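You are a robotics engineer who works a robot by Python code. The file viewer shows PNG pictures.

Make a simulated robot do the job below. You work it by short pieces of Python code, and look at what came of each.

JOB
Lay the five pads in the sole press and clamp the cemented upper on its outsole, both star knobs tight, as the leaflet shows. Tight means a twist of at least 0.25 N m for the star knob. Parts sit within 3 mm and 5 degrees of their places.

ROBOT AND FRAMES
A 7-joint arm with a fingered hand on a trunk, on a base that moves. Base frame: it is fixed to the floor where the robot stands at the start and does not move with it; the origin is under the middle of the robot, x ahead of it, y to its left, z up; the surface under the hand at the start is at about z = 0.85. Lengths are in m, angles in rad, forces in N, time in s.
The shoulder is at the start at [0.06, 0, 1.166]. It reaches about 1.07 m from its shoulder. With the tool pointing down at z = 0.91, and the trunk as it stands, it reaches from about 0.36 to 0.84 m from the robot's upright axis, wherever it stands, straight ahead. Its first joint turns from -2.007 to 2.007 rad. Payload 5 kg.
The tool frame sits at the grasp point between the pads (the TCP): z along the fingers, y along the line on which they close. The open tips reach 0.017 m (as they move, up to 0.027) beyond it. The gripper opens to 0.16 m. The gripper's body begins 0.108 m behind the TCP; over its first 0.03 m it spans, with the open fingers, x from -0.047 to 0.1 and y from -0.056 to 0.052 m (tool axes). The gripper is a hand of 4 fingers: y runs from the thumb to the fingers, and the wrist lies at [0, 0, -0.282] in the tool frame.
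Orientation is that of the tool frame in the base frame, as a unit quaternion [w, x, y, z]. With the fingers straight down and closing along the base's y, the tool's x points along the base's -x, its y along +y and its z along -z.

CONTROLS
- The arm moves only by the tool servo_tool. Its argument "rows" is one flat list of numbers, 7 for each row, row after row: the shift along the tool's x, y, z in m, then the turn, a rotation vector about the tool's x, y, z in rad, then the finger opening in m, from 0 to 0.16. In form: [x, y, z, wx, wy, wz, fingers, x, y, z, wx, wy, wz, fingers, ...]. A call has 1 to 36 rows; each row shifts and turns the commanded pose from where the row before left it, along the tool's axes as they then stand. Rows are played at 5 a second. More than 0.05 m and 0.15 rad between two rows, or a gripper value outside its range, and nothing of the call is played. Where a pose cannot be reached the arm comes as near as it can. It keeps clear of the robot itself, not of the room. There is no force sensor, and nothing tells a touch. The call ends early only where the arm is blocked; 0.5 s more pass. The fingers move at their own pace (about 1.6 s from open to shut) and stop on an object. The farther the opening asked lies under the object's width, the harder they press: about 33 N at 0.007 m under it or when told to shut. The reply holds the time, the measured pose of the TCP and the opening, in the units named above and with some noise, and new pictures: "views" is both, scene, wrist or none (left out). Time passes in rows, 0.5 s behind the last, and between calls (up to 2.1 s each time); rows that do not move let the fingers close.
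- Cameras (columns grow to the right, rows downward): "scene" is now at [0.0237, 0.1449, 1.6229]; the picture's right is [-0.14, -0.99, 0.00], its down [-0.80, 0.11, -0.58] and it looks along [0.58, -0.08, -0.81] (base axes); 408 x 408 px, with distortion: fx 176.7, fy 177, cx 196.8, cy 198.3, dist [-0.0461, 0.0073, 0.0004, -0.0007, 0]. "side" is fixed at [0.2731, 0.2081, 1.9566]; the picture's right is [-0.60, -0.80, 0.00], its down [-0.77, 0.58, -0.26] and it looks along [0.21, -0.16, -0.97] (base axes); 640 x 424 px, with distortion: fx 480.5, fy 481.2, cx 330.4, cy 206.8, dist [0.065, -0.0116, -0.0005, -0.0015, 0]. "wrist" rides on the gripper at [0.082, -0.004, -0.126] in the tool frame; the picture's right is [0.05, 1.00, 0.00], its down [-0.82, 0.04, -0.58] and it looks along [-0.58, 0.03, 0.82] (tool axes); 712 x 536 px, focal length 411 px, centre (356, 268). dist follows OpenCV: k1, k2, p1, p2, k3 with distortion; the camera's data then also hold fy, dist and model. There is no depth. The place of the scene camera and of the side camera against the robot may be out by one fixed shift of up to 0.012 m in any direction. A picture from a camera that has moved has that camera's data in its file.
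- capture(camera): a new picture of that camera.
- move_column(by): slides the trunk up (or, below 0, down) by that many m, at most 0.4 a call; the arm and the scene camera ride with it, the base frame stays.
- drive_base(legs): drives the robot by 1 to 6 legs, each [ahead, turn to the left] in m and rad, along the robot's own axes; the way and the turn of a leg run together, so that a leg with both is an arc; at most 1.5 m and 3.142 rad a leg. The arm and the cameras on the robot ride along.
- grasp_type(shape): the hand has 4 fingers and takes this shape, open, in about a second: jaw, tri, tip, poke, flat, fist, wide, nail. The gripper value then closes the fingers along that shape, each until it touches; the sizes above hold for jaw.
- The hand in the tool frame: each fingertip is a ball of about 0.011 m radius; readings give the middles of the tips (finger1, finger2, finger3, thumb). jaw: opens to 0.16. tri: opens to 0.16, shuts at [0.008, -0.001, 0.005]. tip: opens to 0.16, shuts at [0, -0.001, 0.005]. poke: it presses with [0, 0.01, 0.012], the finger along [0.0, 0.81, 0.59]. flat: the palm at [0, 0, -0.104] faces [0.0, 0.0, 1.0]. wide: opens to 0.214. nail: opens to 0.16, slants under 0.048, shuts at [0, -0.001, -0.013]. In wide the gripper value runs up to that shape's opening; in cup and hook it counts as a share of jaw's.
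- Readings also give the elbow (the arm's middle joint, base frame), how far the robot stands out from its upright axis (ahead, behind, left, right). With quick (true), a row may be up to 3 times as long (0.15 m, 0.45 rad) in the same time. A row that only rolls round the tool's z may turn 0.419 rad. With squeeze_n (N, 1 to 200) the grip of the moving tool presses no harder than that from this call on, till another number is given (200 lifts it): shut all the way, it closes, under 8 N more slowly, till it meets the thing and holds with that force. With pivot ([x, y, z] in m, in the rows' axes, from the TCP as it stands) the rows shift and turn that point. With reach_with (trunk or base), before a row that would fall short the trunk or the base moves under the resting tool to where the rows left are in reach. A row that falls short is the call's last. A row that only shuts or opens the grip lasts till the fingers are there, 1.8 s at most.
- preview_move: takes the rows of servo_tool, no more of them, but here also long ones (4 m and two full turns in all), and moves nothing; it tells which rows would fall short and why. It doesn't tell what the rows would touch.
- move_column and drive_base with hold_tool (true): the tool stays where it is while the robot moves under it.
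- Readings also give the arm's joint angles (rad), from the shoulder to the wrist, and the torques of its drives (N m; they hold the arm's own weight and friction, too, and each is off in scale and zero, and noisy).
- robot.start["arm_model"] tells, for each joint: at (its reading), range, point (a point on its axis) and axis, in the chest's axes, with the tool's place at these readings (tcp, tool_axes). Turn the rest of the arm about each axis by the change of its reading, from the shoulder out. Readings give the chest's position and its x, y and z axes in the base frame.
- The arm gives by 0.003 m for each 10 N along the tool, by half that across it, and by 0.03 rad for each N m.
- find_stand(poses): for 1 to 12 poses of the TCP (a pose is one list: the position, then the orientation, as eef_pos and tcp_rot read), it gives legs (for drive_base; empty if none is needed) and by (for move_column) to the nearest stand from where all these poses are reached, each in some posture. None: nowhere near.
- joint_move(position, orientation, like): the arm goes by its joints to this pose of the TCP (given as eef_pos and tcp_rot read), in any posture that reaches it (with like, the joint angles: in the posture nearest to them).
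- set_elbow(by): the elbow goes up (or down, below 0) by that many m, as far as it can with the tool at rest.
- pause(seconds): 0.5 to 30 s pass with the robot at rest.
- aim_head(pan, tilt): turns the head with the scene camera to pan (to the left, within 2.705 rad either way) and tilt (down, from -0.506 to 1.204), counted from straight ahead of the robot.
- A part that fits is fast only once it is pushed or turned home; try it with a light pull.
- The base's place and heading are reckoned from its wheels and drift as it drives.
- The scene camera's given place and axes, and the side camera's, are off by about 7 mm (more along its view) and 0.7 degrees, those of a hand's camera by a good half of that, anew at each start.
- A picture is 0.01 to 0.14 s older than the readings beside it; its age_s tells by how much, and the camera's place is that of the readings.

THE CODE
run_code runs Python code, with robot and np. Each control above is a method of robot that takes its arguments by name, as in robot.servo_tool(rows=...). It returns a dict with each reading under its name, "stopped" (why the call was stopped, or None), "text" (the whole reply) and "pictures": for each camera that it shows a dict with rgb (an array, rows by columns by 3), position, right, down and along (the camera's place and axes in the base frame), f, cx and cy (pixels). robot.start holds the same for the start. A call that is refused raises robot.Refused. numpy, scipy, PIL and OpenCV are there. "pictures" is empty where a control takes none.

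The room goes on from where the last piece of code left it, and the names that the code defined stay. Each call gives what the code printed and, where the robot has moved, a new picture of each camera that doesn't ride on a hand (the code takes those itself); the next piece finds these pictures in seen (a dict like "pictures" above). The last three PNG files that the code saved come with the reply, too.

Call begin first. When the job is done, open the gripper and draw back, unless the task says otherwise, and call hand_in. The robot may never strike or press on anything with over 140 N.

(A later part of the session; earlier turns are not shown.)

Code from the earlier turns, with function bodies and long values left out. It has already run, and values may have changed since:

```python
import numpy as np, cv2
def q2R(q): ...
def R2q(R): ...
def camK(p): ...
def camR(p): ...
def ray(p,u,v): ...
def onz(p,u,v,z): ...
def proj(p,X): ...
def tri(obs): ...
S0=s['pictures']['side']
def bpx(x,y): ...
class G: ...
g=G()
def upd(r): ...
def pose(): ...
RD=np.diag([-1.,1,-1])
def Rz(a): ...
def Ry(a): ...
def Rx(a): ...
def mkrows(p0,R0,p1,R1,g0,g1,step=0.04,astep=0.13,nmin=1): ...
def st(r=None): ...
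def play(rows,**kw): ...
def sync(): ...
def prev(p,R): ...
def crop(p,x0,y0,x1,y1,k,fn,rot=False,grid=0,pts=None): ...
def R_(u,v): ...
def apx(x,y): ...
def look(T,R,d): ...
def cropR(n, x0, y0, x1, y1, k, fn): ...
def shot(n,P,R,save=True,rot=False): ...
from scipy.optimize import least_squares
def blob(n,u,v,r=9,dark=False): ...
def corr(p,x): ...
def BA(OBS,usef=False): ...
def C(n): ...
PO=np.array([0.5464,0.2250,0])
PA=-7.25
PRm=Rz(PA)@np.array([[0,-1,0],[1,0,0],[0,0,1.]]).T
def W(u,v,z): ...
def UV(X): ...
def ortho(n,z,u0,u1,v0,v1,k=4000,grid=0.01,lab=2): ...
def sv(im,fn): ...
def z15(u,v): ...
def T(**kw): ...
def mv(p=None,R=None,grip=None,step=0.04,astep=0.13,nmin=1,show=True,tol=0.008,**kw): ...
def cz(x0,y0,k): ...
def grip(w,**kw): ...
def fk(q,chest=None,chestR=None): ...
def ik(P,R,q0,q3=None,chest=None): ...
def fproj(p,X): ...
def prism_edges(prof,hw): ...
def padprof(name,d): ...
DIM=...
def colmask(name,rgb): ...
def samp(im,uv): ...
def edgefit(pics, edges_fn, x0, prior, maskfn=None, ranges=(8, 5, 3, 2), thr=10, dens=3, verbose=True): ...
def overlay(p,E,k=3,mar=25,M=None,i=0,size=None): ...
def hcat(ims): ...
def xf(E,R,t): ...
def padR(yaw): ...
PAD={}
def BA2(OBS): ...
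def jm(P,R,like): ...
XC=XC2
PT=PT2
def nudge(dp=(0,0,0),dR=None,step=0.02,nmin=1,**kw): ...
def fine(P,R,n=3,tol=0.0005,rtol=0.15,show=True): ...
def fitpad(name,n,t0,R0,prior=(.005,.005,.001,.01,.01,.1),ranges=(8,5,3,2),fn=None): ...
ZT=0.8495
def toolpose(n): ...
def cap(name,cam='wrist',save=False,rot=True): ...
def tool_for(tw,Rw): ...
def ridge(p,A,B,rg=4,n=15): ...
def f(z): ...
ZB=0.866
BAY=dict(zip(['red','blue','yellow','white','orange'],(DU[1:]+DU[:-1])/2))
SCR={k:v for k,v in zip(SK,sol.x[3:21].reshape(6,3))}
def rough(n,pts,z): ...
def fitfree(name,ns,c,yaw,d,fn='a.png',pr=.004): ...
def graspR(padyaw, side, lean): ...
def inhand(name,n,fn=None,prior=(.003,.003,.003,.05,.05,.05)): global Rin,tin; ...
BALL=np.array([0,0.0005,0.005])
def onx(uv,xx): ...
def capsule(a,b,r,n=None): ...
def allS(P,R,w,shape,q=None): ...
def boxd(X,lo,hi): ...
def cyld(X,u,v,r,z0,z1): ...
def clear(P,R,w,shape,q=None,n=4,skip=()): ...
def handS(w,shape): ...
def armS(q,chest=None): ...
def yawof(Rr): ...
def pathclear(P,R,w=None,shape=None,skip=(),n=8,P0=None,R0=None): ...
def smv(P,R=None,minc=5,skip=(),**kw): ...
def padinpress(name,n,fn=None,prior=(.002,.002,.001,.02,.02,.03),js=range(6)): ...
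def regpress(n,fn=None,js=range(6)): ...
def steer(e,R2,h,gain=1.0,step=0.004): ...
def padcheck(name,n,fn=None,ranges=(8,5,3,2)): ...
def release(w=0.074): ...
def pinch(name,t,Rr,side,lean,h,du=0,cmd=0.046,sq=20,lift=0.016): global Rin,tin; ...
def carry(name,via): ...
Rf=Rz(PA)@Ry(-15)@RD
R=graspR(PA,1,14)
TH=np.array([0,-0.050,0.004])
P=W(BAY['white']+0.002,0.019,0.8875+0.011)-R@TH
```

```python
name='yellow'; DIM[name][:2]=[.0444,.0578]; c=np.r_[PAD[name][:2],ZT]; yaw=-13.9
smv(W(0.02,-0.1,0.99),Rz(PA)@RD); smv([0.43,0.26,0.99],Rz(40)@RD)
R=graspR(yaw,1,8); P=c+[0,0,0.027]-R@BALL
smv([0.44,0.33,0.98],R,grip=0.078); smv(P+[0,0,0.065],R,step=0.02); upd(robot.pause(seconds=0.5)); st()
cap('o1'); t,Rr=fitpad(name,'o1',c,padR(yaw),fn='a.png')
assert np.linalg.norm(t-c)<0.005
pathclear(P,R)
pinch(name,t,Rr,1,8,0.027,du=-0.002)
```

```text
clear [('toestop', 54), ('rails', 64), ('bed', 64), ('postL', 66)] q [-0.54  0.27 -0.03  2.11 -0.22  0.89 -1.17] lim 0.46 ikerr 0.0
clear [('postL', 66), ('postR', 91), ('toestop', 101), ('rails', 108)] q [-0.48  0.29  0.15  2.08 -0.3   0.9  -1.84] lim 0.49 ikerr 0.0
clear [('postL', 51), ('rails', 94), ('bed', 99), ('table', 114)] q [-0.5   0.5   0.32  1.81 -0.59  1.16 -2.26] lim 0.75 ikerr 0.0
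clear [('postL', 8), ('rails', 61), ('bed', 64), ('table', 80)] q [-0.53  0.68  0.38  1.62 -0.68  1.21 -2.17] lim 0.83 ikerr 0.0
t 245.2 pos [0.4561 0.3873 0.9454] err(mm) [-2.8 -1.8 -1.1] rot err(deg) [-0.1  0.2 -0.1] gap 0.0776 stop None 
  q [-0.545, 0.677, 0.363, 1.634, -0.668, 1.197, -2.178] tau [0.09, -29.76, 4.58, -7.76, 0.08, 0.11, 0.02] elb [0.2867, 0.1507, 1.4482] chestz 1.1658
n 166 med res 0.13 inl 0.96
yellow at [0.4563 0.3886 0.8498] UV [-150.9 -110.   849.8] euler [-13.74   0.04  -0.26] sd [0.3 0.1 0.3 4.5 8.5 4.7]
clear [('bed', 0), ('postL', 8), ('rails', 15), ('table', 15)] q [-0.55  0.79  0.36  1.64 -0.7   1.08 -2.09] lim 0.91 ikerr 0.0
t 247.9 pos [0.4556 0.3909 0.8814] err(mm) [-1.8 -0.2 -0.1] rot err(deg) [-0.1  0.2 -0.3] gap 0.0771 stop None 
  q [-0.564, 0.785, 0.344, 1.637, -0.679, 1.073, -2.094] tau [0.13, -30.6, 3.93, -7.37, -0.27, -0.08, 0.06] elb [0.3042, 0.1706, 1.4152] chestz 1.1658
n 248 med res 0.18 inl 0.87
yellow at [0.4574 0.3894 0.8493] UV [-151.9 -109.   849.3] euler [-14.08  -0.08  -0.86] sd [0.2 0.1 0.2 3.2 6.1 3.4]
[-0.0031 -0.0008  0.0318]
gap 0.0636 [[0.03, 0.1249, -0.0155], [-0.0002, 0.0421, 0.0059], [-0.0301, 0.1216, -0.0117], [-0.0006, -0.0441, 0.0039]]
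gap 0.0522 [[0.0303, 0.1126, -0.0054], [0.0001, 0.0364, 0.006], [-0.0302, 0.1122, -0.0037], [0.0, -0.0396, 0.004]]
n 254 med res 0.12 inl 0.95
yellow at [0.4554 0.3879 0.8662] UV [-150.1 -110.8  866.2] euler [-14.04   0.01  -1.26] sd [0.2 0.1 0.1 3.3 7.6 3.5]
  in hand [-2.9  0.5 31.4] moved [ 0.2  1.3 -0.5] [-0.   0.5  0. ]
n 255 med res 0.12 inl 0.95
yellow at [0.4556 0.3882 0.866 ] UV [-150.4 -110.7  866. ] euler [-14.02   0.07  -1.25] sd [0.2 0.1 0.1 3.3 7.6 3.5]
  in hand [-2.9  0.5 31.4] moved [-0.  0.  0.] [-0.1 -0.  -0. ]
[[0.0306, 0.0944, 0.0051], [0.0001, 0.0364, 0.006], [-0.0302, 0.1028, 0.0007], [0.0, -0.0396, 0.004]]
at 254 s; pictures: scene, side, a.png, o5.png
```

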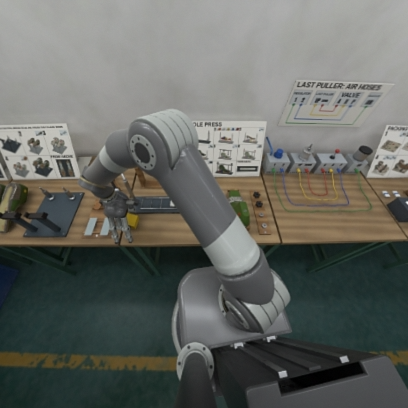

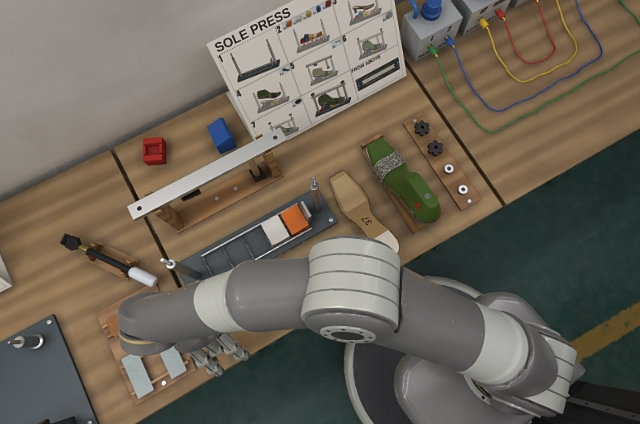

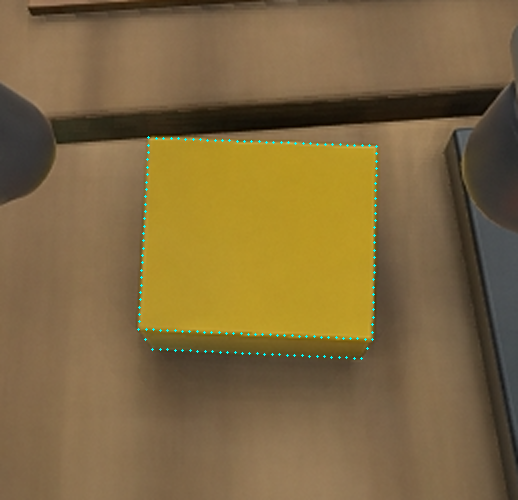

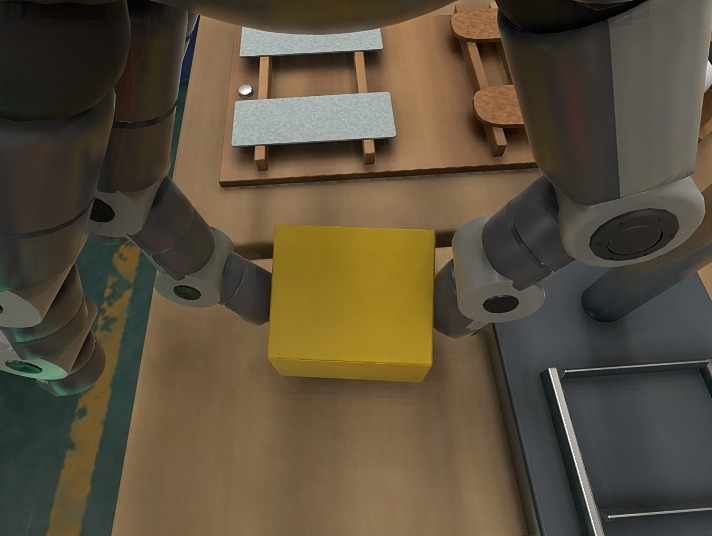

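```python
P1,R1=toolpose('o5'); Rin=R1.T@padR(-14.03); inhand(name,'o5',prior=(.002,.002,.001,.002,.002,.01))
PRI=(.001,.001,.0005,.002,.002,.01)
nudge([-0.01,0,0.05]); e,R2=carry(name,[W(-0.04,-0.12,0.96),W(-0.005,-0.05,0.96)])
assert np.abs(e[:2]).max()<0.004
steer(e,R2,0.012); st(); cap('o6'); e,R2=padinpress(name,'o6','a.png',prior=PRI)
```

```text
n 256 med res 0.28 inl 0.77
yellow at [0.4556 0.3887 0.866 ] UV [-150.9 -110.7  866. ] euler [-13.92   0.03  -0.14] sd [0.1 0.1 0.2 1.9 1.9 2.6]
  in hand [-3.4  0.6 31.2] moved [-0.5  0.1 -0.1] [ 0.   0.1 -0.1]
clear [('postL', 24), ('bed', 72), ('rails', 72), ('table', 81)] q [-0.39  0.46  0.38  1.96 -0.61  1.03 -2.33] lim 0.6 ikerr 0.0
clear [('postL', 68), ('rails', 69), ('postR', 73), ('bed', 77)] q [-0.22  0.52  0.41  1.87 -0.67  1.07 -2.45] lim 0.55 ikerr 0.0
clear [('bar', 40), ('postR', 64), ('rails', 65), ('postL', 71)] q [-0.23  0.59  0.35  1.74 -0.67  1.12 -2.56] lim 0.44 ikerr 0.0
clear [('rails', 35), ('bar', 40), ('bed', 43), ('table', 61)] q [-0.24  0.64  0.33  1.75 -0.67  1.06 -2.52] lim 0.49 ikerr 0.0
t 260.4 pos [0.5456 0.227  0.9285] err(mm) [-1.4 -0.2  1.1] rot err(deg) [-0.1  0.2 -0.3] gap 0.0519 stop None 
  q [-0.25, 0.634, 0.318, 1.756, -0.663, 1.054, -2.519] tau [-0.2, -28.96, 4.07, -7.81, -0.11, 0.14, 0.06] elb [0.3097, 0.0776, 1.4571] chestz 1.1655
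n 255 med res 0.26 inl 0.79
yellow at [0.5454 0.2252 0.8969] UV [ -0.1  -1.1 896.9] euler [-7.38  0.14 -0.26] sd [0.1 0.1 0.1 1.9 2.  2.6]
  in hand [-3.4  0.7 31.2] moved [ 0.   0.1 -0. ] [ 0.   0.1 -0.2]
reg: cam shift uvz(mm) [ 0.7  0.1 -0.7] rot [ 0.2 -0.2  0.5] n [15, 15, 11, 43, 50] res [-0.3, -0.0, 0.1, -0.5, -0.5]
PAD vs bay (mm) [ 1.9 -0.7 30.2] yaw,pitch,roll [-0.1  -0.26 -0.1 ]
t 262.2 pos [0.5455 0.2289 0.9086] err(mm) [-2.4 -0.2 -0.6] rot err(deg) [-0.1  0.2 -0.3] gap 0.0519 stop None 
  q [-0.258, 0.668, 0.311, 1.752, -0.668, 1.019, -2.491] tau [0.04, -29.34, 3.97, -7.57, -0.11, 0.14, 0.04] elb [0.3201, 0.0806, 1.4468] chestz 1.1655
n 205 med res 0.18 inl 0.92
yellow at [0.5449 0.2269 0.8775] UV [ -1.7  -1.7 877.5] euler [-7.32  0.04 -0.26] sd [0.1 0.1 0.1 2.  2.  2.6]
  in hand [-3.4  0.6 31.3] moved [-0.  -0.   0.1] [ 0.   0.  -0.1]
reg: cam shift uvz(mm) [ 0.3  1.2 -0.2] rot [ 0.3 -0.4  0.2] n [15, 15, 13, 39, 40] res [-0.3, -0.0, 0.1, -0.5, -0.4]
PAD vs bay (mm) [-0.2 -0.2 11.3] yaw,pitch,roll [-0.05 -0.24  0.01]
at 262 s; pictures: scene, side, a.png
```

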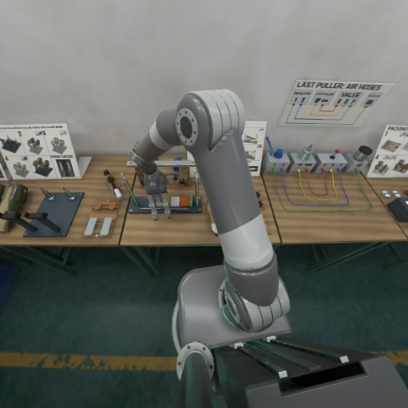

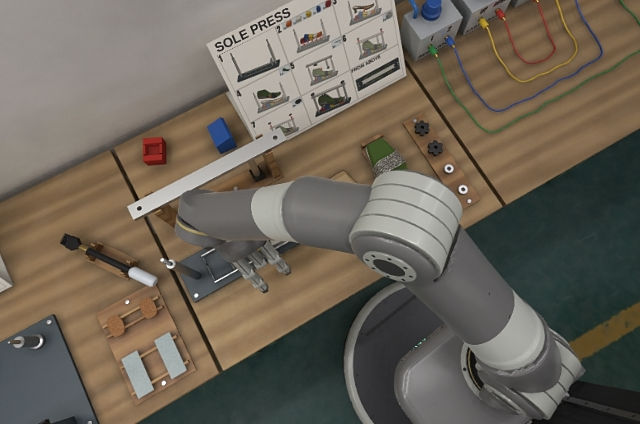

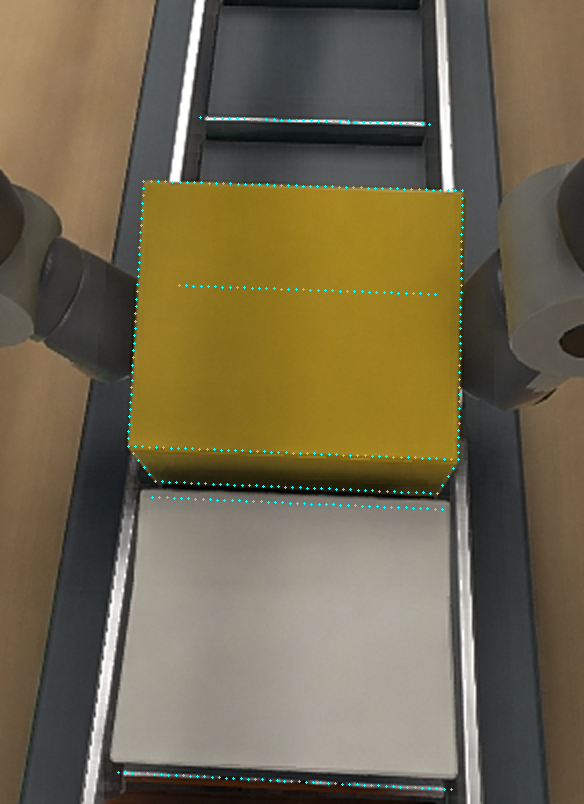

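```python
steer(e,R2,0.005,step=0.002); st(); cap('o7'); e,R2=padinpress(name,'o7',prior=PRI)
assert np.abs(e[:2]).max()<0.0015
steer(e,R2,0.0003,step=0.002,gain=0.5); st(); cap('o7'); e,R2=padinpress(name,'o7',prior=PRI)
release(); nudge([0,0,0.04],step=0.01); upd(robot.pause(seconds=0.5))
cap('t'); padcheck(name,'t','a.png',ranges=(4,3,2))
```

```text
t 263.8 pos [0.5476 0.2284 0.9027] err(mm) [-0.5 -0.4 -0.1] rot err(deg) [-0.1  0.2 -0.3] gap 0.0519 stop None 
  q [-0.26, 0.682, 0.309, 1.749, -0.672, 1.011, -2.485] tau [0.08, -29.67, 4.04, -7.34, -0.11, 0.18, 0.03] elb [0.3197, 0.0832, 1.444] chestz 1.1655
n 198 med res 0.35 inl 0.79
yellow at [0.5474 0.2273 0.8703] UV [ -2.4   0.7 870.3] euler [-7.35  0.12 -0.24] sd [0.1 0.1 0.2 2.  2.  3.1]
  in hand [-3.2  0.6 31.1] moved [ 0.2  0.  -0.2] [-0.  -0.   0.1]
reg: cam shift uvz(mm) [0.6 0.3 1.2] rot [ 1.2 -0.2  0.3] n [15, 15, 10, 56, 38] res [-0.3, -0.1, 0.2, -0.4, -0.4]
PAD vs bay (mm) [-0.7  1.2  5.5] yaw,pitch,roll [-0.08 -0.18 -0.08]
t 265.2 pos [0.5461 0.2289 0.8989] err(mm) [-1.3  0.3  1.3] rot err(deg) [-0.1  0.2 -0.3] gap 0.0518 stop None 
  q [-0.262, 0.689, 0.307, 1.751, -0.672, 1.0, -2.478] tau [0.06, -29.36, 4.06, -7.78, -0.21, 0.08, 0.0] elb [0.3242, 0.0833, 1.4418] chestz 1.1655
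n 176 med res 0.24 inl 0.8
yellow at [0.5466 0.2273 0.8679] UV [ -2.3  -0.1 867.9] euler [-7.42  0.12 -0.12] sd [0.1 0.1 0.2 2.  2.  3.2]
  in hand [-3.4  0.8 31.2] moved [-0.2  0.1  0.1] [0. 0. 0.]
reg: cam shift uvz(mm) [ 0.2  0.1 -0.8] rot [ 0.1 -0.1  0.9] n [15, 15, 9, 54, 33] res [-0.2, -0.1, 0.1, -0.4, -0.4]
PAD vs bay (mm) [-0.8  0.3  1.1] yaw,pitch,roll [-0.12 -0.13 -0.09]
gap 0.073 [[0.0297, 0.1249, -0.0155], [-0.0004, 0.0475, 0.0062], [-0.0308, 0.1195, -0.0093], [-0.0001, -0.0494, 0.0042]]
reg: cam shift uvz(mm) [ 0.2 -0.2  0.1] rot [ 0.4  0.  -0.2] n [15, 15, 11, 64, 57] res [-0.2, -0.1, 0.2, -0.4, -0.4]
n 109 med res 0.2 inl 0.93
SEATED? yellow [ 0.6 -0.5  0.3] [-1.7 -1.   0.7] sd [1.2 1.1 0.5] [2.  2.1 0.9]
at 270 s; pictures: scene, side, a.png
```

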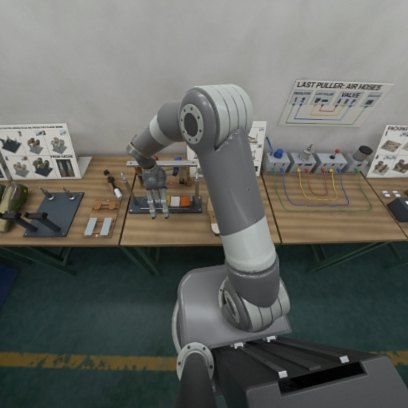

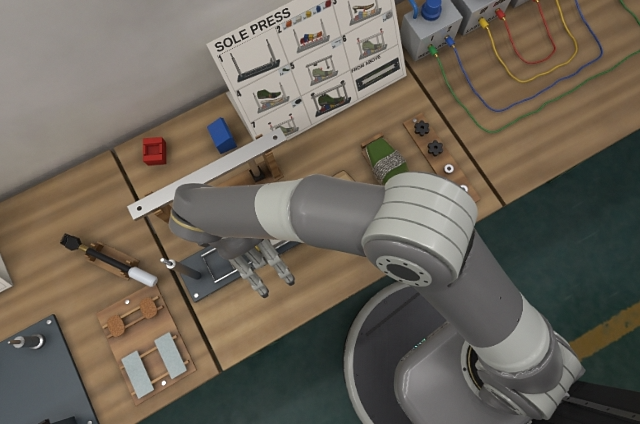

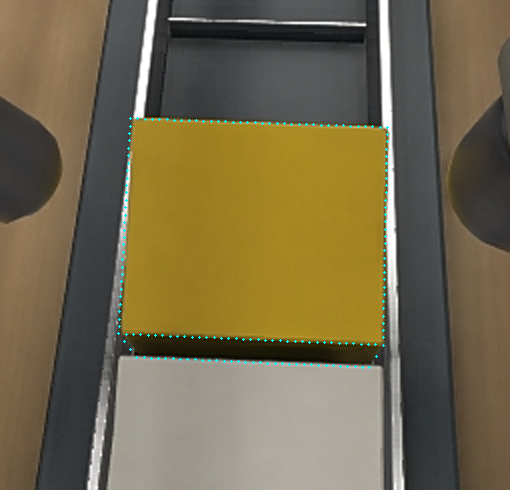

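```python
smv(W(-0.01,-0.03,1.17),step=0.04)
mv([0.45,0.2,1.2],Rz(0)@RD,show=False)
upd(robot.grasp_type(shape='jaw')); g.grip=0.16; grip(0.08)
R=Rz(-90)@RD
mv([0.40,0.0,1.2],R)
R=Rz(-90)@Ry(20)@RD
mv([0.22,-0.28,1.15],Rz(-90)@Ry(10)@RD) if 0 else None
p=cap('lg1',save=True)
q=cap('lg2','scene'); crop(q,100,215,320,345,6,'a.png',grid=20)
print(onz(q,157,276,0),onz(q,238,262,0))
```

```text
clear [('bar', 36), ('rails', 47), ('bed', 53), ('postR', 65)] q [-0.28  0.31  0.33  1.56 -0.7   1.65 -2.86] lim 0.14 ikerr 0.0
gap 0.0798 [[0.0305, 0.0491, 0.0065], [0.0, 0.0507, 0.0063], [-0.0303, 0.05, 0.0066], [0.0001, -0.0528, 0.0035]]
t 280.4 pos [0.3982 0.0007 1.2009] err(mm) [-1.8  0.7  0.9] rot err(deg) [ 0.2  0.  -0.4] gap 0.0802 stop None 
  q [0.08, -0.234, 0.068, 2.079, -0.435, 1.541, -0.463] tau [-0.15, -10.09, 1.09, -9.93, -0.07, -0.16, 0.0] elb [0.0073, 0.0066, 1.5526] chestz 1.1655
[0.4055 0.4392 0.    ] [ 0.424  -0.2879  0.    ]
at 280 s; pictures: scene, side, lg1.png, a.png
```

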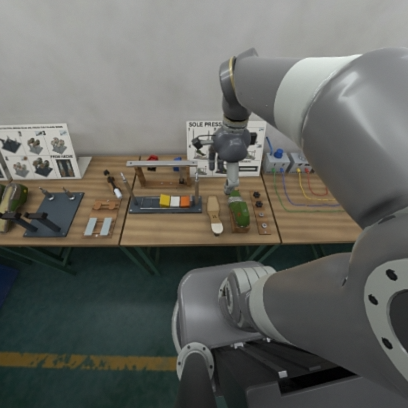

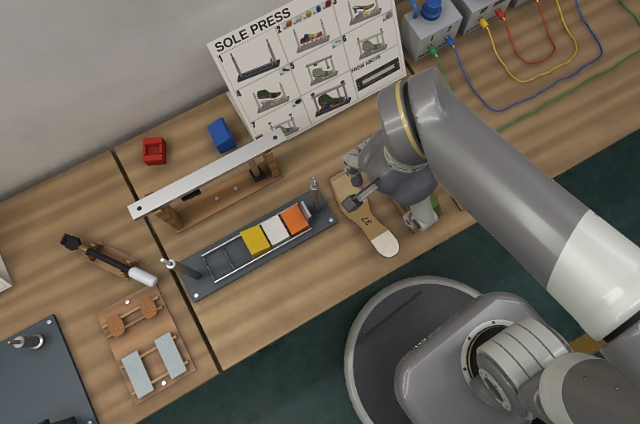

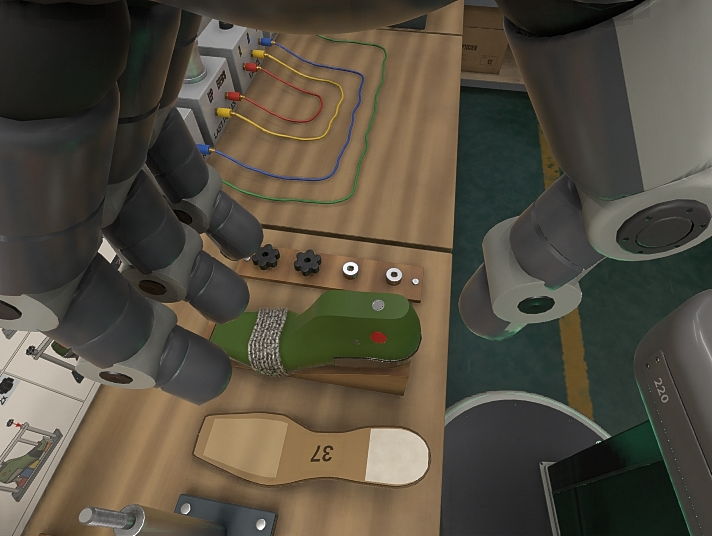

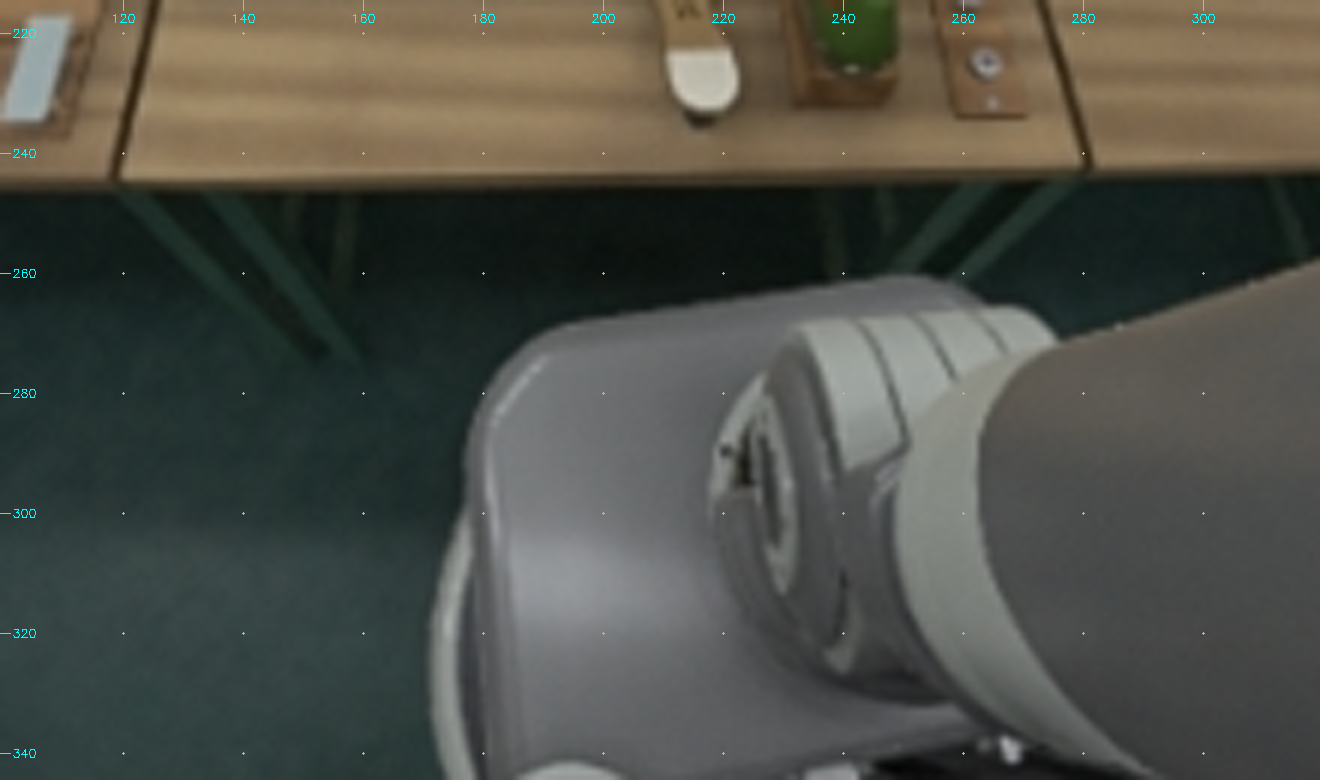

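```python
rim=[(349,400),(344,365),(350,331),(368,301),(400,282),(432,276),(460,282),(478,294)]
for z in (0.15,0.25,0.35):
    X=np.array([onz(S0,u,v,z) for u,v in rim])[:,:2]
    s=least_squares(lambda c:np.hypot(*(X-c[:2]).T)-c[2],[0,0,.3]); print(z,s.x,X[:,0].max(),X[:,1].max())
q=g.pics['lg2']
print('chest front',[onz(q,u,v,z) for u,v in [(195,268),(250,260)] for z in (1.0,1.06)],[onz(S0,u,v,1.03) for u,v in [(397,365),(485,294)]])
print('legs',onz(q,263,245,.7),onz(q,248,259,.33),onz(q,136,247,.7),onz(q,159,275,0), 'table corners',onz(q,119,244,.85),onz(q,281,242,.85))
Rr=Rz(-31.6)@Ry(-10)@RD; Rb=Rz(-101)@RD
print(robot.find_stand(poses=[[0.879,0.295,0.875]+R2q(Rr),[0.86,0.29,1.08]+R2q(Rr),[0.81,0.145,0.9]+R2q(Rb),[0.80,0.17,1.12]+R2q(Rb)])['text'])
```

```text
0.15 [-0.0234 -0.0221  0.3152] 0.2906081174824176 0.2822708082612289
0.25 [-0.007  -0.0093  0.2977] 0.2896389977280493 0.2781652614738256
0.35 [0.0094 0.0034 0.2803] 0.288669877973681 0.2740597146864222
chest front [array([0.1788, 0.1294, 1.    ]), array([0.1638, 0.1309, 1.06  ]), array([ 0.1779, -0.0646,  1.    ]), array([ 0.163 , -0.0444,  1.06  ])] [array([0.1608, 0.1403, 1.03  ]), array([ 0.1603, -0.073 ,  1.03  ])]
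legs [ 0.3197 -0.2611  0.7   ] [ 0.3528 -0.2779  0.33  ] [0.4048 0.4232 0.7   ] [0.4115 0.4218 0.    ] table corners [0.3675 0.4567 0.85  ] [ 0.2728 -0.2835  0.85  ]
legs: [[0.0, 0.321], [0.2372, 0.0], [0.0, -0.321]]
by: 0.0
at 280 s; pictures: scene, side
```

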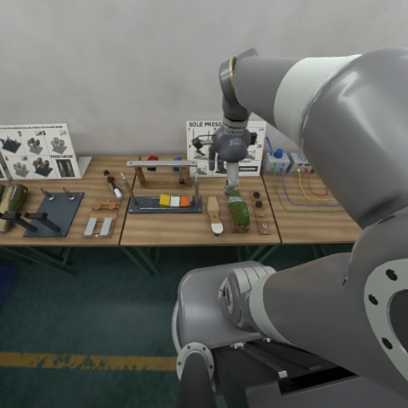

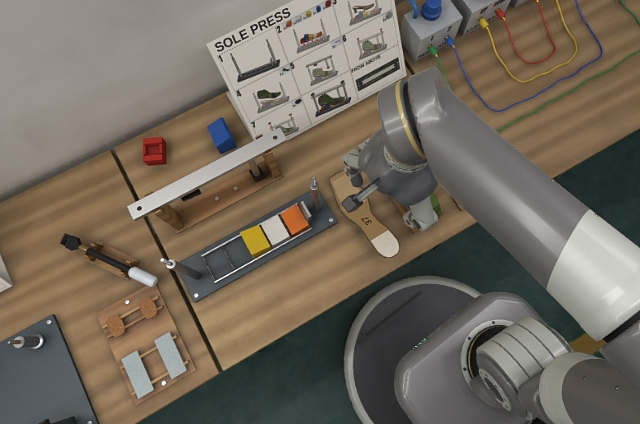

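```python
r=upd(robot.drive_base(legs=[[0,0.32],[0.10,0]])); print(r['text']); sync()
```

```text
time_s: 282.8
eef_pos: [0.4776, 0.153, 1.2008]
tcp_rot: [-0.001, 0.591, 0.806, -0.001]
finger_gap: 0.0802
shape: jaw
fingertips: [[0.0307, 0.0494, 0.0057], [0.0, 0.0507, 0.0063], [-0.0303, 0.05, 0.0066], [0.0001, -0.0528, 0.0035]]
joint angles: [0.08, -0.232, 0.07, 2.079, -0.436, 1.541, -0.466]
joint torques: [-0.04, -11.0, 0.9, -10.71, -0.05, 0.02, -0.01]
elbow: [0.1035, 0.0398, 1.5495]
trunk travel left (down, up): [-0.775, 0.215]
robot x, y, heading: [0.1019, 0.0313, 0.308]
stands out: [0.487, 0.302, 0.345, 0.345]
chest position: [0.0975, 0.0316, 1.166]
chest axes: [[0.9528, 0.3035, -0.0007], [-0.3035, 0.9528, 0.0], [0.0006, 0.0003, 1.0]]
head pan, tilt: [-0.14, 0.948]
at 283 s; pictures: scene, side
```

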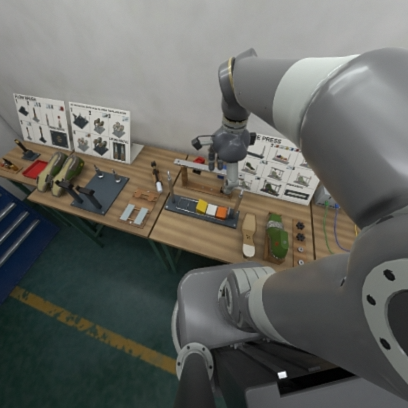

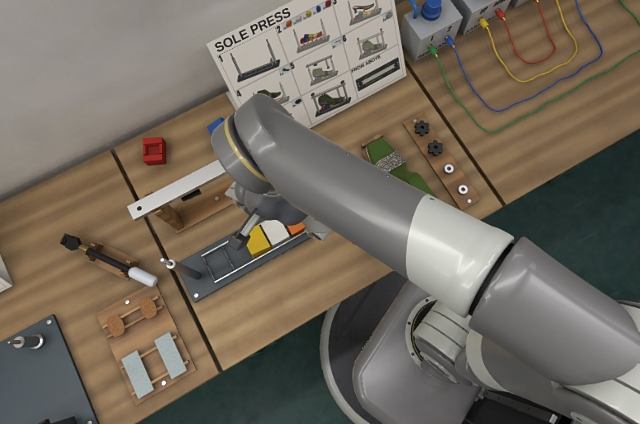

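```python
PO0,PRm0,PA0=PO.copy(),PRm.copy(),PA
SUV={k:UV(v) for k,v in SCR.items()}; SUV['G']=UV(PT['G'])
PUV={k:(UV(np.r_[PAD[k][:2],ZT]),np.degrees(PAD[k][3])-PA) for k in ('blue','red')}
def findscrews(n,rg=14):
    p=C(n); im=p['rgb'].astype('f4')[...,2]; out=[]
    for k,uvz in SUV.items():
        X=W(*uvz); d=(X-p['position'])@p['along']
        if d<.05: continue
        u,v=fproj(p,X); rad=0.0045*p['f']/d
        if not(rg+16<u<695-rg and rg+16<v<519-rg): continue
        L=cv2.GaussianBlur(im,(0,0),rad*.55)-cv2.GaussianBlur(im,(0,0),rad*1.5); u0,v0=int(u),int(v); w=L[v0-rg:v0+rg+1,u0-rg:u0+rg+1]; iy,ix=np.unravel_index(w.argmax(),w.shape)
        if w.max()<22 or min(ix,iy)==0 or max(ix,iy)==2*rg: continue
        out.append((n,k,*blob(n,u0-rg+ix,v0-rg+iy,r=int(rad*1.6+2))))
    return out
def reworld(ns,rg=14):
    global PO,PRm,PA
    O=sum([findscrews(n,rg) for n in ns],[])
    def f(z):
        R=Rz(np.degrees(z[2]))@PRm; Cc={n:corr(g.pics[n],XC+z[3+6*i:9+6*i]) for i,n in enumerate(ns)}
        return np.r_[np.concatenate([fproj(Cc[n],PO+[z[0],z[1],0]+R@SUV[k])-[u,v] for n,k,u,v in O])/0.4,z[3:]/np.tile([.0007]*3+[.001]*3,len(ns))]
    s=least_squares(f,np.zeros(3+6*len(ns)),x_scale=.001,loss='soft_l1'); s=least_squares(f,s.x,x_scale=.001,loss='cauchy')
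    print([(o[0],o[1],(e*.4).round(1).tolist()) for o,e in zip(O,s.fun[:2*len(O)].reshape(-1,2))]); print('shift',s.x[:2]*1e3,'deg',np.degrees(s.x[2]))
    PO=PO+[s.x[0],s.x[1],0]; PA=PA+np.degrees(s.x[2]); PRm=padR(PA); print(PO,PA)
def view(n,P,R,save=False,**kw):
    mv(P,R,show=False,**kw); upd(robot.pause(seconds=0.5)); return cap(n,save=save)
view('g1',[0.53,0.30,1.19],Rz(-97)@Ry(12)@RD,grip=0.16,save=True)
view('g2',[0.50,0.16,1.19],Rz(-7)@Ry(12)@RD)
view('g3',[0.52,0.30,1.19],Rz(-7)@Ry(12)@RD); st()
reworld(['g1','g2','g3'])
```

```text
t 289.7 pos [0.5217 0.3007 1.1907] err(mm) [1.7 0.7 0.7] rot err(deg) [-0.1 -0.2 -0. ] gap 0.1596 stop None 
  q [-0.051, 0.164, 0.185, 1.703, -0.436, 1.733, -1.456] tau [-0.02, -20.73, 1.74, -9.8, 0.37, 0.2, -0.01] elb [0.2462, 0.0914, 1.5429] chestz 1.166
[('g1', 'A', [-0.1, -0.1]), ('g1', 'B', [2.9, 9.6]), ('g1', 'C', [0.1, 0.1]), ('g1', 'D', [-0.3, 0.0]), ('g1', 'E', [-0.1, -0.2]), ('g1', 'F', [-0.1, 0.0]), ('g1', 'G', [0.2, 0.0]), ('g2', 'A', [-0.1, 0.1]), ('g2', 'B', [-0.0, 0.1]), ('g2', 'C', [-0.7, -0.7]), ('g2', 'D', [0.3, 0.4]), ('g2', 'E', [-0.0, -0.1]), ('g2', 'F', [0.0, -0.2]), ('g3', 'A', [-0.1, 0.2]), ('g3', 'B', [1.4, -0.8]), ('g3', 'C', [-0.3, 0.1]), ('g3', 'D', [0.0, -0.1]), ('g3', 'E', [0.1, 0.1]), ('g3', 'F', [0.0, 0.1])]
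shift [ 1.8725 -0.989 ] deg -0.3218703746564681
[0.5483 0.224  0.    ] -7.571870374656468
at 290 s; pictures: scene, side, g1.png
```

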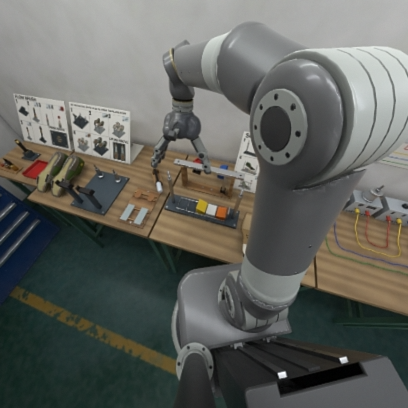

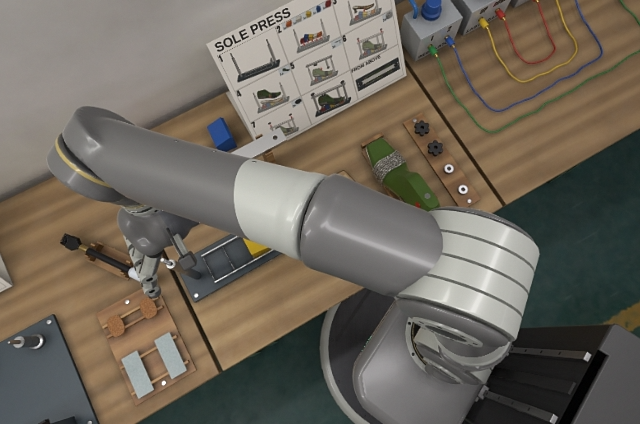

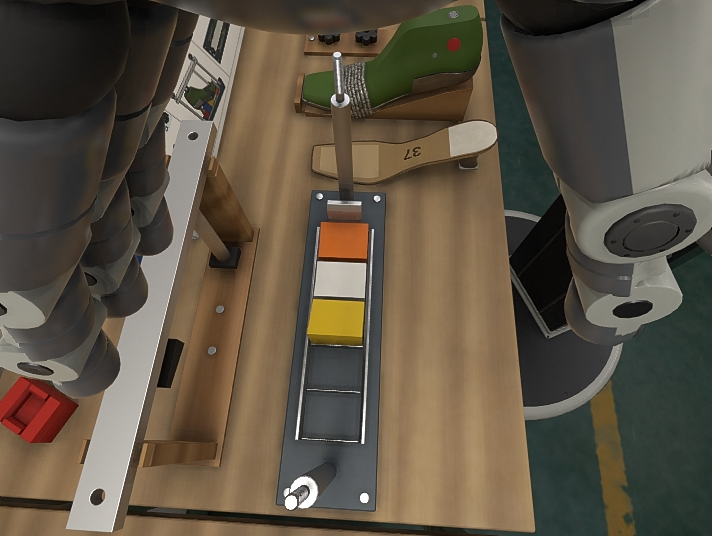

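```python
name='blue'; DIM[name][:2]=[.0444,.0578]; c=W(*PUV[name][0]); yaw=PUV[name][1]+PA; print(c,yaw)
R=graspR(yaw,1,-7); P=c+[0,0,0.038]-R@BALL
mv([0.62,0.24,1.19],Rz(-60)@RD,grip=0.078,show=False); smv([0.76,0.19,1.14],R)
smv(P+[-0.005,0.02,0.17],R); smv(P+[0,0,0.06],R,step=0.02); upd(robot.pause(seconds=0.5)); st()
cap('o1',save=True); t,Rr=fitpad(name,'o1',c,padR(yaw),fn='a.png'); pathclear(P,R)
```

```text
[0.8114 0.1428 0.8495] 168.74145573894916
clear [('leaflet', 54), ('wall', 96), ('bar', 107), ('postL', 128)] q [ 0.06  0.58  0.04  1.22 -0.64  1.68 -0.  ] lim 0.89 ikerr 0.0
clear [('leaflet', 33), ('wall', 47), ('bar', 51), ('rod', 73)] q [ 0.02  0.74 -0.12  1.15 -0.49  1.55 -0.05] lim 1.05 ikerr 0.0
clear [('leaflet', 14), ('bar', 18), ('rod', 28), ('wall', 39)] q [ 0.05  0.85 -0.12  1.25 -0.39  1.29  0.03] lim 1.16 ikerr 0.0
t 296.8 pos [0.8115 0.1421 0.9534] err(mm) [ 0.5 -1.4  0.9] rot err(deg) [ 0.1 -0.2 -0. ] gap 0.0783 stop None 
  q [0.058, 0.841, -0.106, 1.257, -0.394, 1.281, 0.037] tau [-0.15, -34.59, 0.0, -9.16, -0.2, -0.12, 0.05] elb [0.4599, 0.1234, 1.3961] chestz 1.1652
n 174 med res 0.2 inl 0.98
blue at [0.8112 0.1431 0.8492] UV [ 45.5 271.3 849.2] euler [169.07  -0.44   0.48] sd [0.2 0.1 0.3 2.6 4.6 4.5]
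clear [('leaflet', 14), ('bar', 19), ('table', 22), ('rod', 28)] q [ 0.06  0.92 -0.11  1.27 -0.35  1.17  0.08] lim 1.24 ikerr 0.0
at 297 s; pictures: scene, side, o1.png, a.png
```

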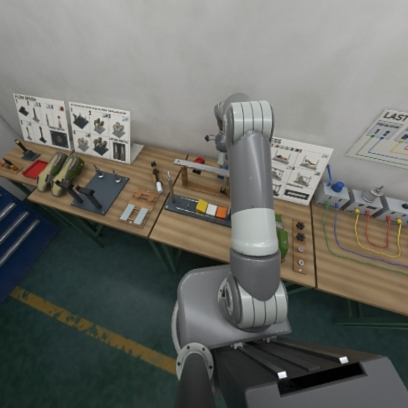

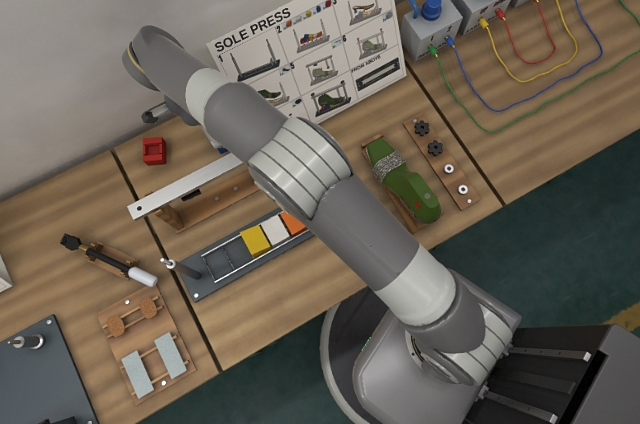

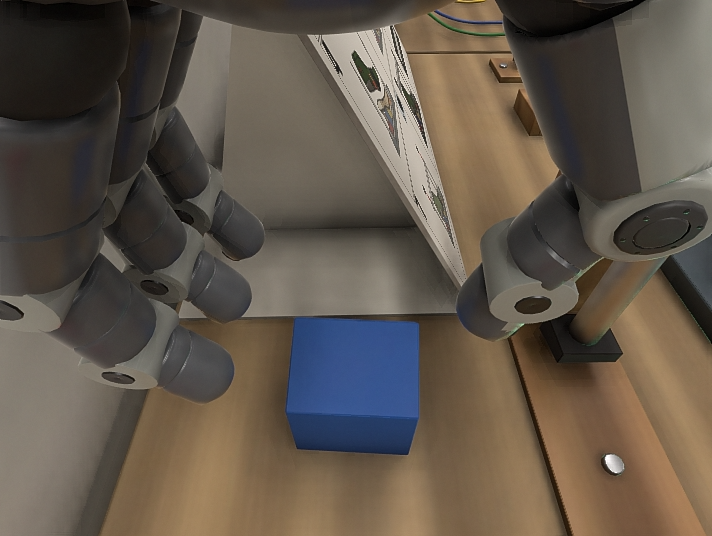

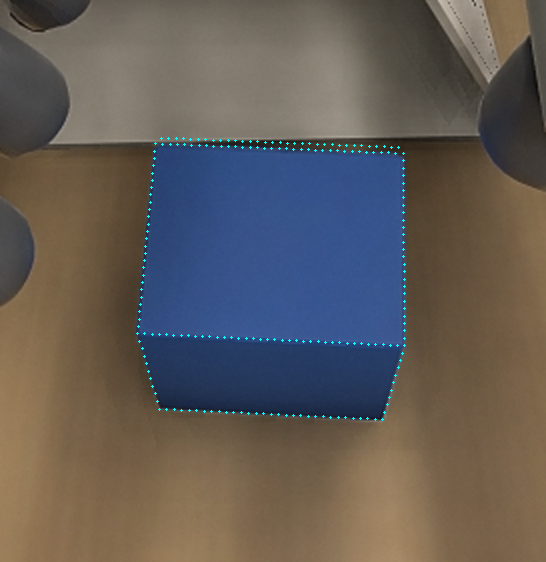

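```python
pinch(name,t,Rr,1,-7,0.037,du=-0.0005,sq=22)
```

```text
t 299.5 pos [0.81   0.1438 0.8937] err(mm) [-0.7  0.5  2.2] rot err(deg) [ 0.2 -0.   0.1] gap 0.0783 stop None 
  q [0.061, 0.922, -0.098, 1.272, -0.36, 1.166, 0.08] tau [0.12, -35.72, -0.09, -9.09, -0.18, -0.07, 0.05] elb [0.4778, 0.1257, 1.3687] chestz 1.1652
n 276 med res 0.15 inl 0.97
blue at [0.8109 0.1437 0.8499] UV [ 45.  271.  849.9] euler [168.84  -0.22  -0.29] sd [0.1 0.1 0.1 1.8 3.1 3.4]
[0.0047 0.0004 0.0431]
gap 0.0635 [[0.0302, 0.0425, 0.0056], [-0.0001, 0.0423, 0.0058], [-0.0308, 0.042, 0.0063], [-0.0002, -0.0452, 0.0043]]
gap 0.0496 [[0.0304, 0.0364, 0.0056], [-0.0002, 0.0391, 0.0071], [-0.03, 0.027, 0.0039], [0.0001, -0.0362, 0.0039]]
n 255 med res 0.19 inl 0.98
blue at [0.8133 0.1424 0.8634] UV [ 45.9 273.5 863.4] euler [169.23   1.12  -0.41] sd [0.2 0.1 0.1 1.9 3.5 3.6]
  in hand [ 4.5  1.9 43.1] moved [-0.3  1.5 -0.1] [ 1.3 -0.3 -0.5]
n 258 med res 0.17 inl 0.95
blue at [0.813  0.1422 0.8634] UV [ 46.2 273.2 863.4] euler [169.28   0.88  -0.53] sd [0.2 0.1 0.1 2.  3.5 3.6]
  in hand [ 4.4  1.9 43.2] moved [-0.1  0.1  0.1] [-0.3 -0.1 -0. ]
[[0.0304, 0.0364, 0.0056], [-0.0005, 0.0398, 0.0057], [-0.0296, 0.0289, 0.005], [0.0004, -0.037, 0.004]]
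at 305 s; pictures: scene, side, o5.png
```

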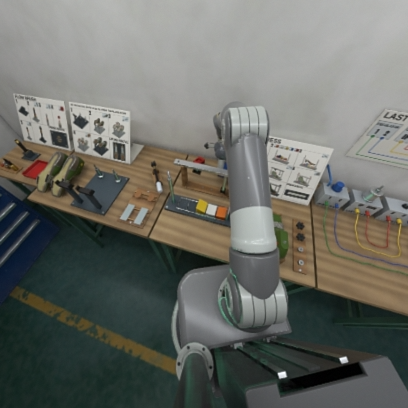

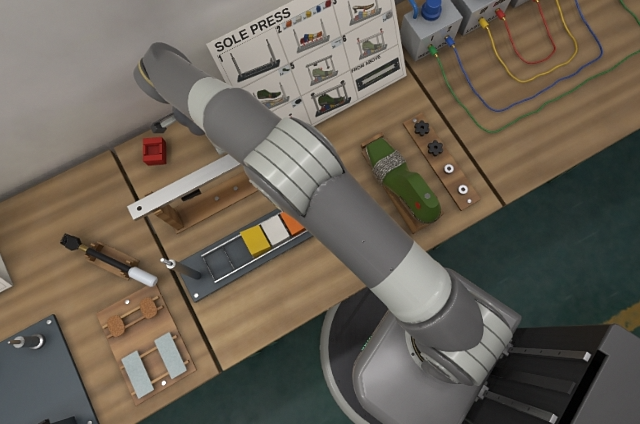

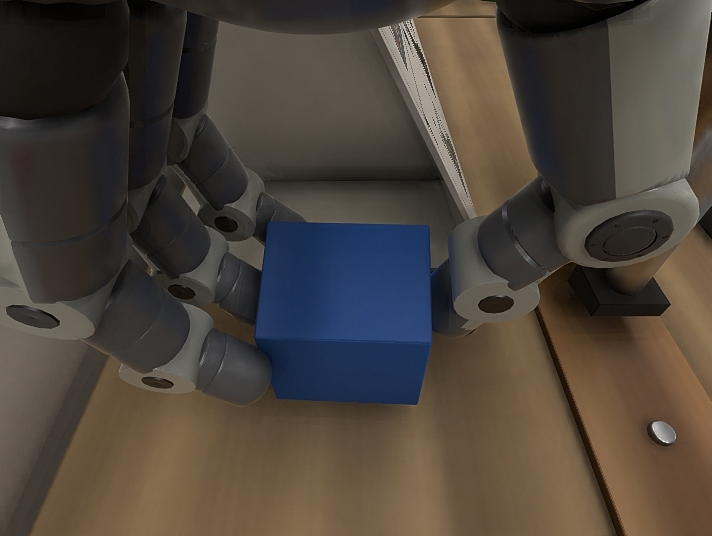

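```python
smv(g.cp+[-0.003,0.015,0.10],step=0.02); smv([0.79,0.19,1.14],step=0.03); smv([0.72,0.2,1.19],step=0.03)
cap('t'); inhand(name,'t')
Pt,Rt=tool_for(W(-0.05,-0.12,ZT),padR(-20))
mv([0.58,0.24,1.19],Rz(85)@g.cR,step=0.03,astep=0.1,show=False)
mv([Pt[0],Pt[1],1.17],Rt,step=0.03,astep=0.1)
smv(Pt+[0,0,0.06],step=0.03); smv(Pt+[0,0,0.012],step=0.012); upd(robot.pause(seconds=0.5)); st(); cap('t'); t,Rr=inhand(name,'t','a.png')
```

```text
clear [('leaflet', 15), ('bar', 21), ('rod', 31), ('table', 37)] q [ 0.04  0.78 -0.1   1.22 -0.45  1.41  0.  ] lim 1.09 ikerr 0.0
clear [('leaflet', 30), ('bar', 38), ('wall', 53), ('rod', 56)] q [-0.02  0.67 -0.12  1.07 -0.58  1.76 -0.11] lim 0.98 ikerr 0.0
clear [('leaflet', 59), ('wall', 74), ('bar', 115), ('rod', 144)] q [-0.1   0.46 -0.14  1.28 -0.59  1.76 -0.07] lim 0.77 ikerr 0.0
n 267 med res 0.29 inl 0.91
blue at [0.7215 0.1983 1.1459] UV [   2.7  175.1 1145.9] euler [169.84   0.6    0.39] sd [0.2 0.1 0.1 2.1 3.4 3.9]
  in hand [ 4.2  2.1 43.9] moved [-0.2  0.1  0.7] [-0.1  0.9 -0.4]
t 315.9 pos [0.4375 0.2885 1.1683] err(mm) [-0.5  1.2 -1.7] rot err(deg) [ 0.3 -0.4 -0. ] gap 0.049 stop None 
  q [-0.274, -0.208, 0.049, 2.147, -0.262, 1.297, -2.553] tau [0.0, -11.51, 0.88, -10.98, 0.29, -0.14, 0.08] elb [0.1198, 0.0279, 1.5523] chestz 1.1664
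clear [('rails', 75), ('bed', 76), ('table', 84), ('postL', 100)] q [-0.28  0.15  0.05  2.42  0.01  0.55 -2.42] lim 0.15 ikerr 0.0
clear [('bed', 35), ('table', 36), ('rails', 40), ('postL', 100)] q [-0.28  0.28  0.06  2.44  0.1   0.38 -2.42] lim 0.13 ikerr 0.0
t 319.7 pos [0.4393 0.2864 0.9047] err(mm) [ 1.3 -0.9 -0.8] rot err(deg) [ 0.2 -0.  -0.1] gap 0.0497 stop None 
  q [-0.251, 0.283, 0.079, 2.442, 0.087, 0.374, -2.409] tau [-0.21, -19.05, 1.66, -5.46, 0.08, -0.17, 0.04] elb [0.277, 0.1312, 1.5302] chestz 1.1664
n 265 med res 0.3 inl 0.93
blue at [0.4399 0.2877 0.859 ] UV [ -48.9 -115.9  859. ] euler [-20.14  -0.34   0.24] sd [0.2 0.1 0.1 2.2 3.4 3.8]
  in hand [ 3.8  1.9 43.7] moved [-0.4 -0.2 -0.2] [ 0.1 -0.3 -0.1]
at 320 s; pictures: scene, side, a.png
```

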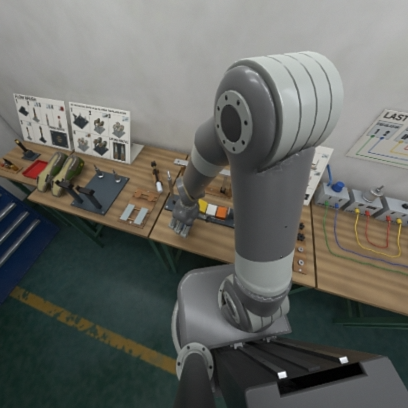

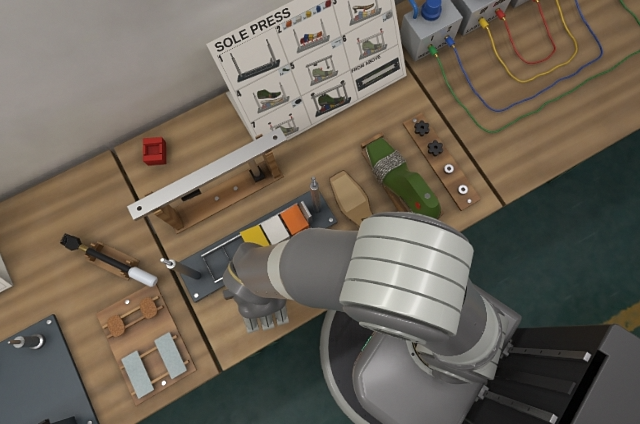

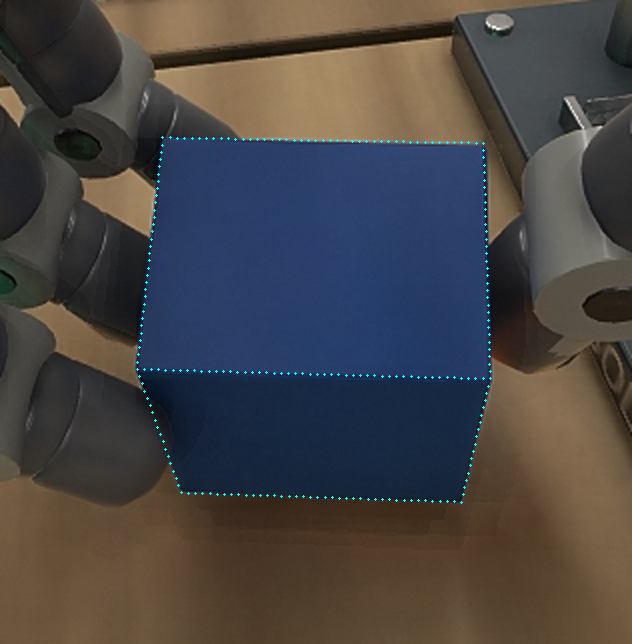

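```python
nudge([0,0,-0.0102],step=0.003); st(); release(0.08); nudge([0,0,0.08],step=0.02)
upd(robot.grasp_type(shape='tip')); g.grip=0.16; grip(0.078)
c=np.r_[t[:2],ZT]; yaw=-20; R=graspR(yaw,1,0); P=c+[0,0,0.04]-R@BALL
smv(P+[0,0,0.06],R); upd(robot.pause(seconds=0.5)); st()
cap('o1',save=True); t,Rr=fitpad(name,'o1',c,padR(yaw),fn='a.png',ranges=(14,8,5,3,2))
R=graspR(PA,1,0); pathclear(W(BAY[name],0,ZB+.045),R,P0=W(BAY[name],-0.1,0.99),R0=R)
```

```text
t 320.7 pos [0.4386 0.2885 0.8954] err(mm) [0.6 1.2 0.1] rot err(deg) [ 0.2 -0.  -0.1] gap 0.0497 stop None 
  q [-0.248, 0.307, 0.086, 2.443, 0.098, 0.342, -2.403] tau [0.36, -19.55, 1.72, -5.11, 0.11, -0.24, 0.05] elb [0.2822, 0.1369, 1.5243] chestz 1.1664
gap 0.0789 [[0.0297, 0.0498, 0.0067], [0.0003, 0.0498, 0.0052], [-0.0294, 0.0502, 0.0063], [-0.0001, -0.0521, 0.0038]]
gap 0.0786 [[0.0299, 0.1239, -0.0143], [-0.0004, 0.048, 0.0071], [-0.0298, 0.1229, -0.0126], [0.0006, -0.0522, 0.0034]]
clear [('rails', 68), ('bed', 73), ('postL', 84), ('table', 88)] q [-0.31  0.2   0.08  2.34 -0.21  0.7  -2.25] lim 0.23 ikerr 0.0
t 329.5 pos [0.4411 0.2838 0.9527] err(mm) [ 0.8 -3.8 -1.8] rot err(deg) [ 0.3 -0.4 -0.4] gap 0.0785 stop None 
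  q [-0.318, 0.199, 0.066, 2.346, -0.202, 0.686, -2.251] tau [-0.09, -18.1, 1.45, -6.22, 0.12, -0.09, 0.02] elb [0.247, 0.1198, 1.5386] chestz 1.1652
n 156 med res 0.16 inl 1.0
blue at [0.4368 0.2883 0.8499] UV [ -49.  -119.   849.9] euler [-18.47   0.21  -0.52] sd [0.3 0.2 0.4 3.  5.2 4.4]
clear [('rails', 23), ('bed', 26), ('bar', 36), ('postL', 44)] q [-0.14  0.45  0.07  2.09 -0.23  0.69 -2.63] lim 0.37 ikerr 0.0
at 329 s; pictures: scene, side, o1.png, a.png
```

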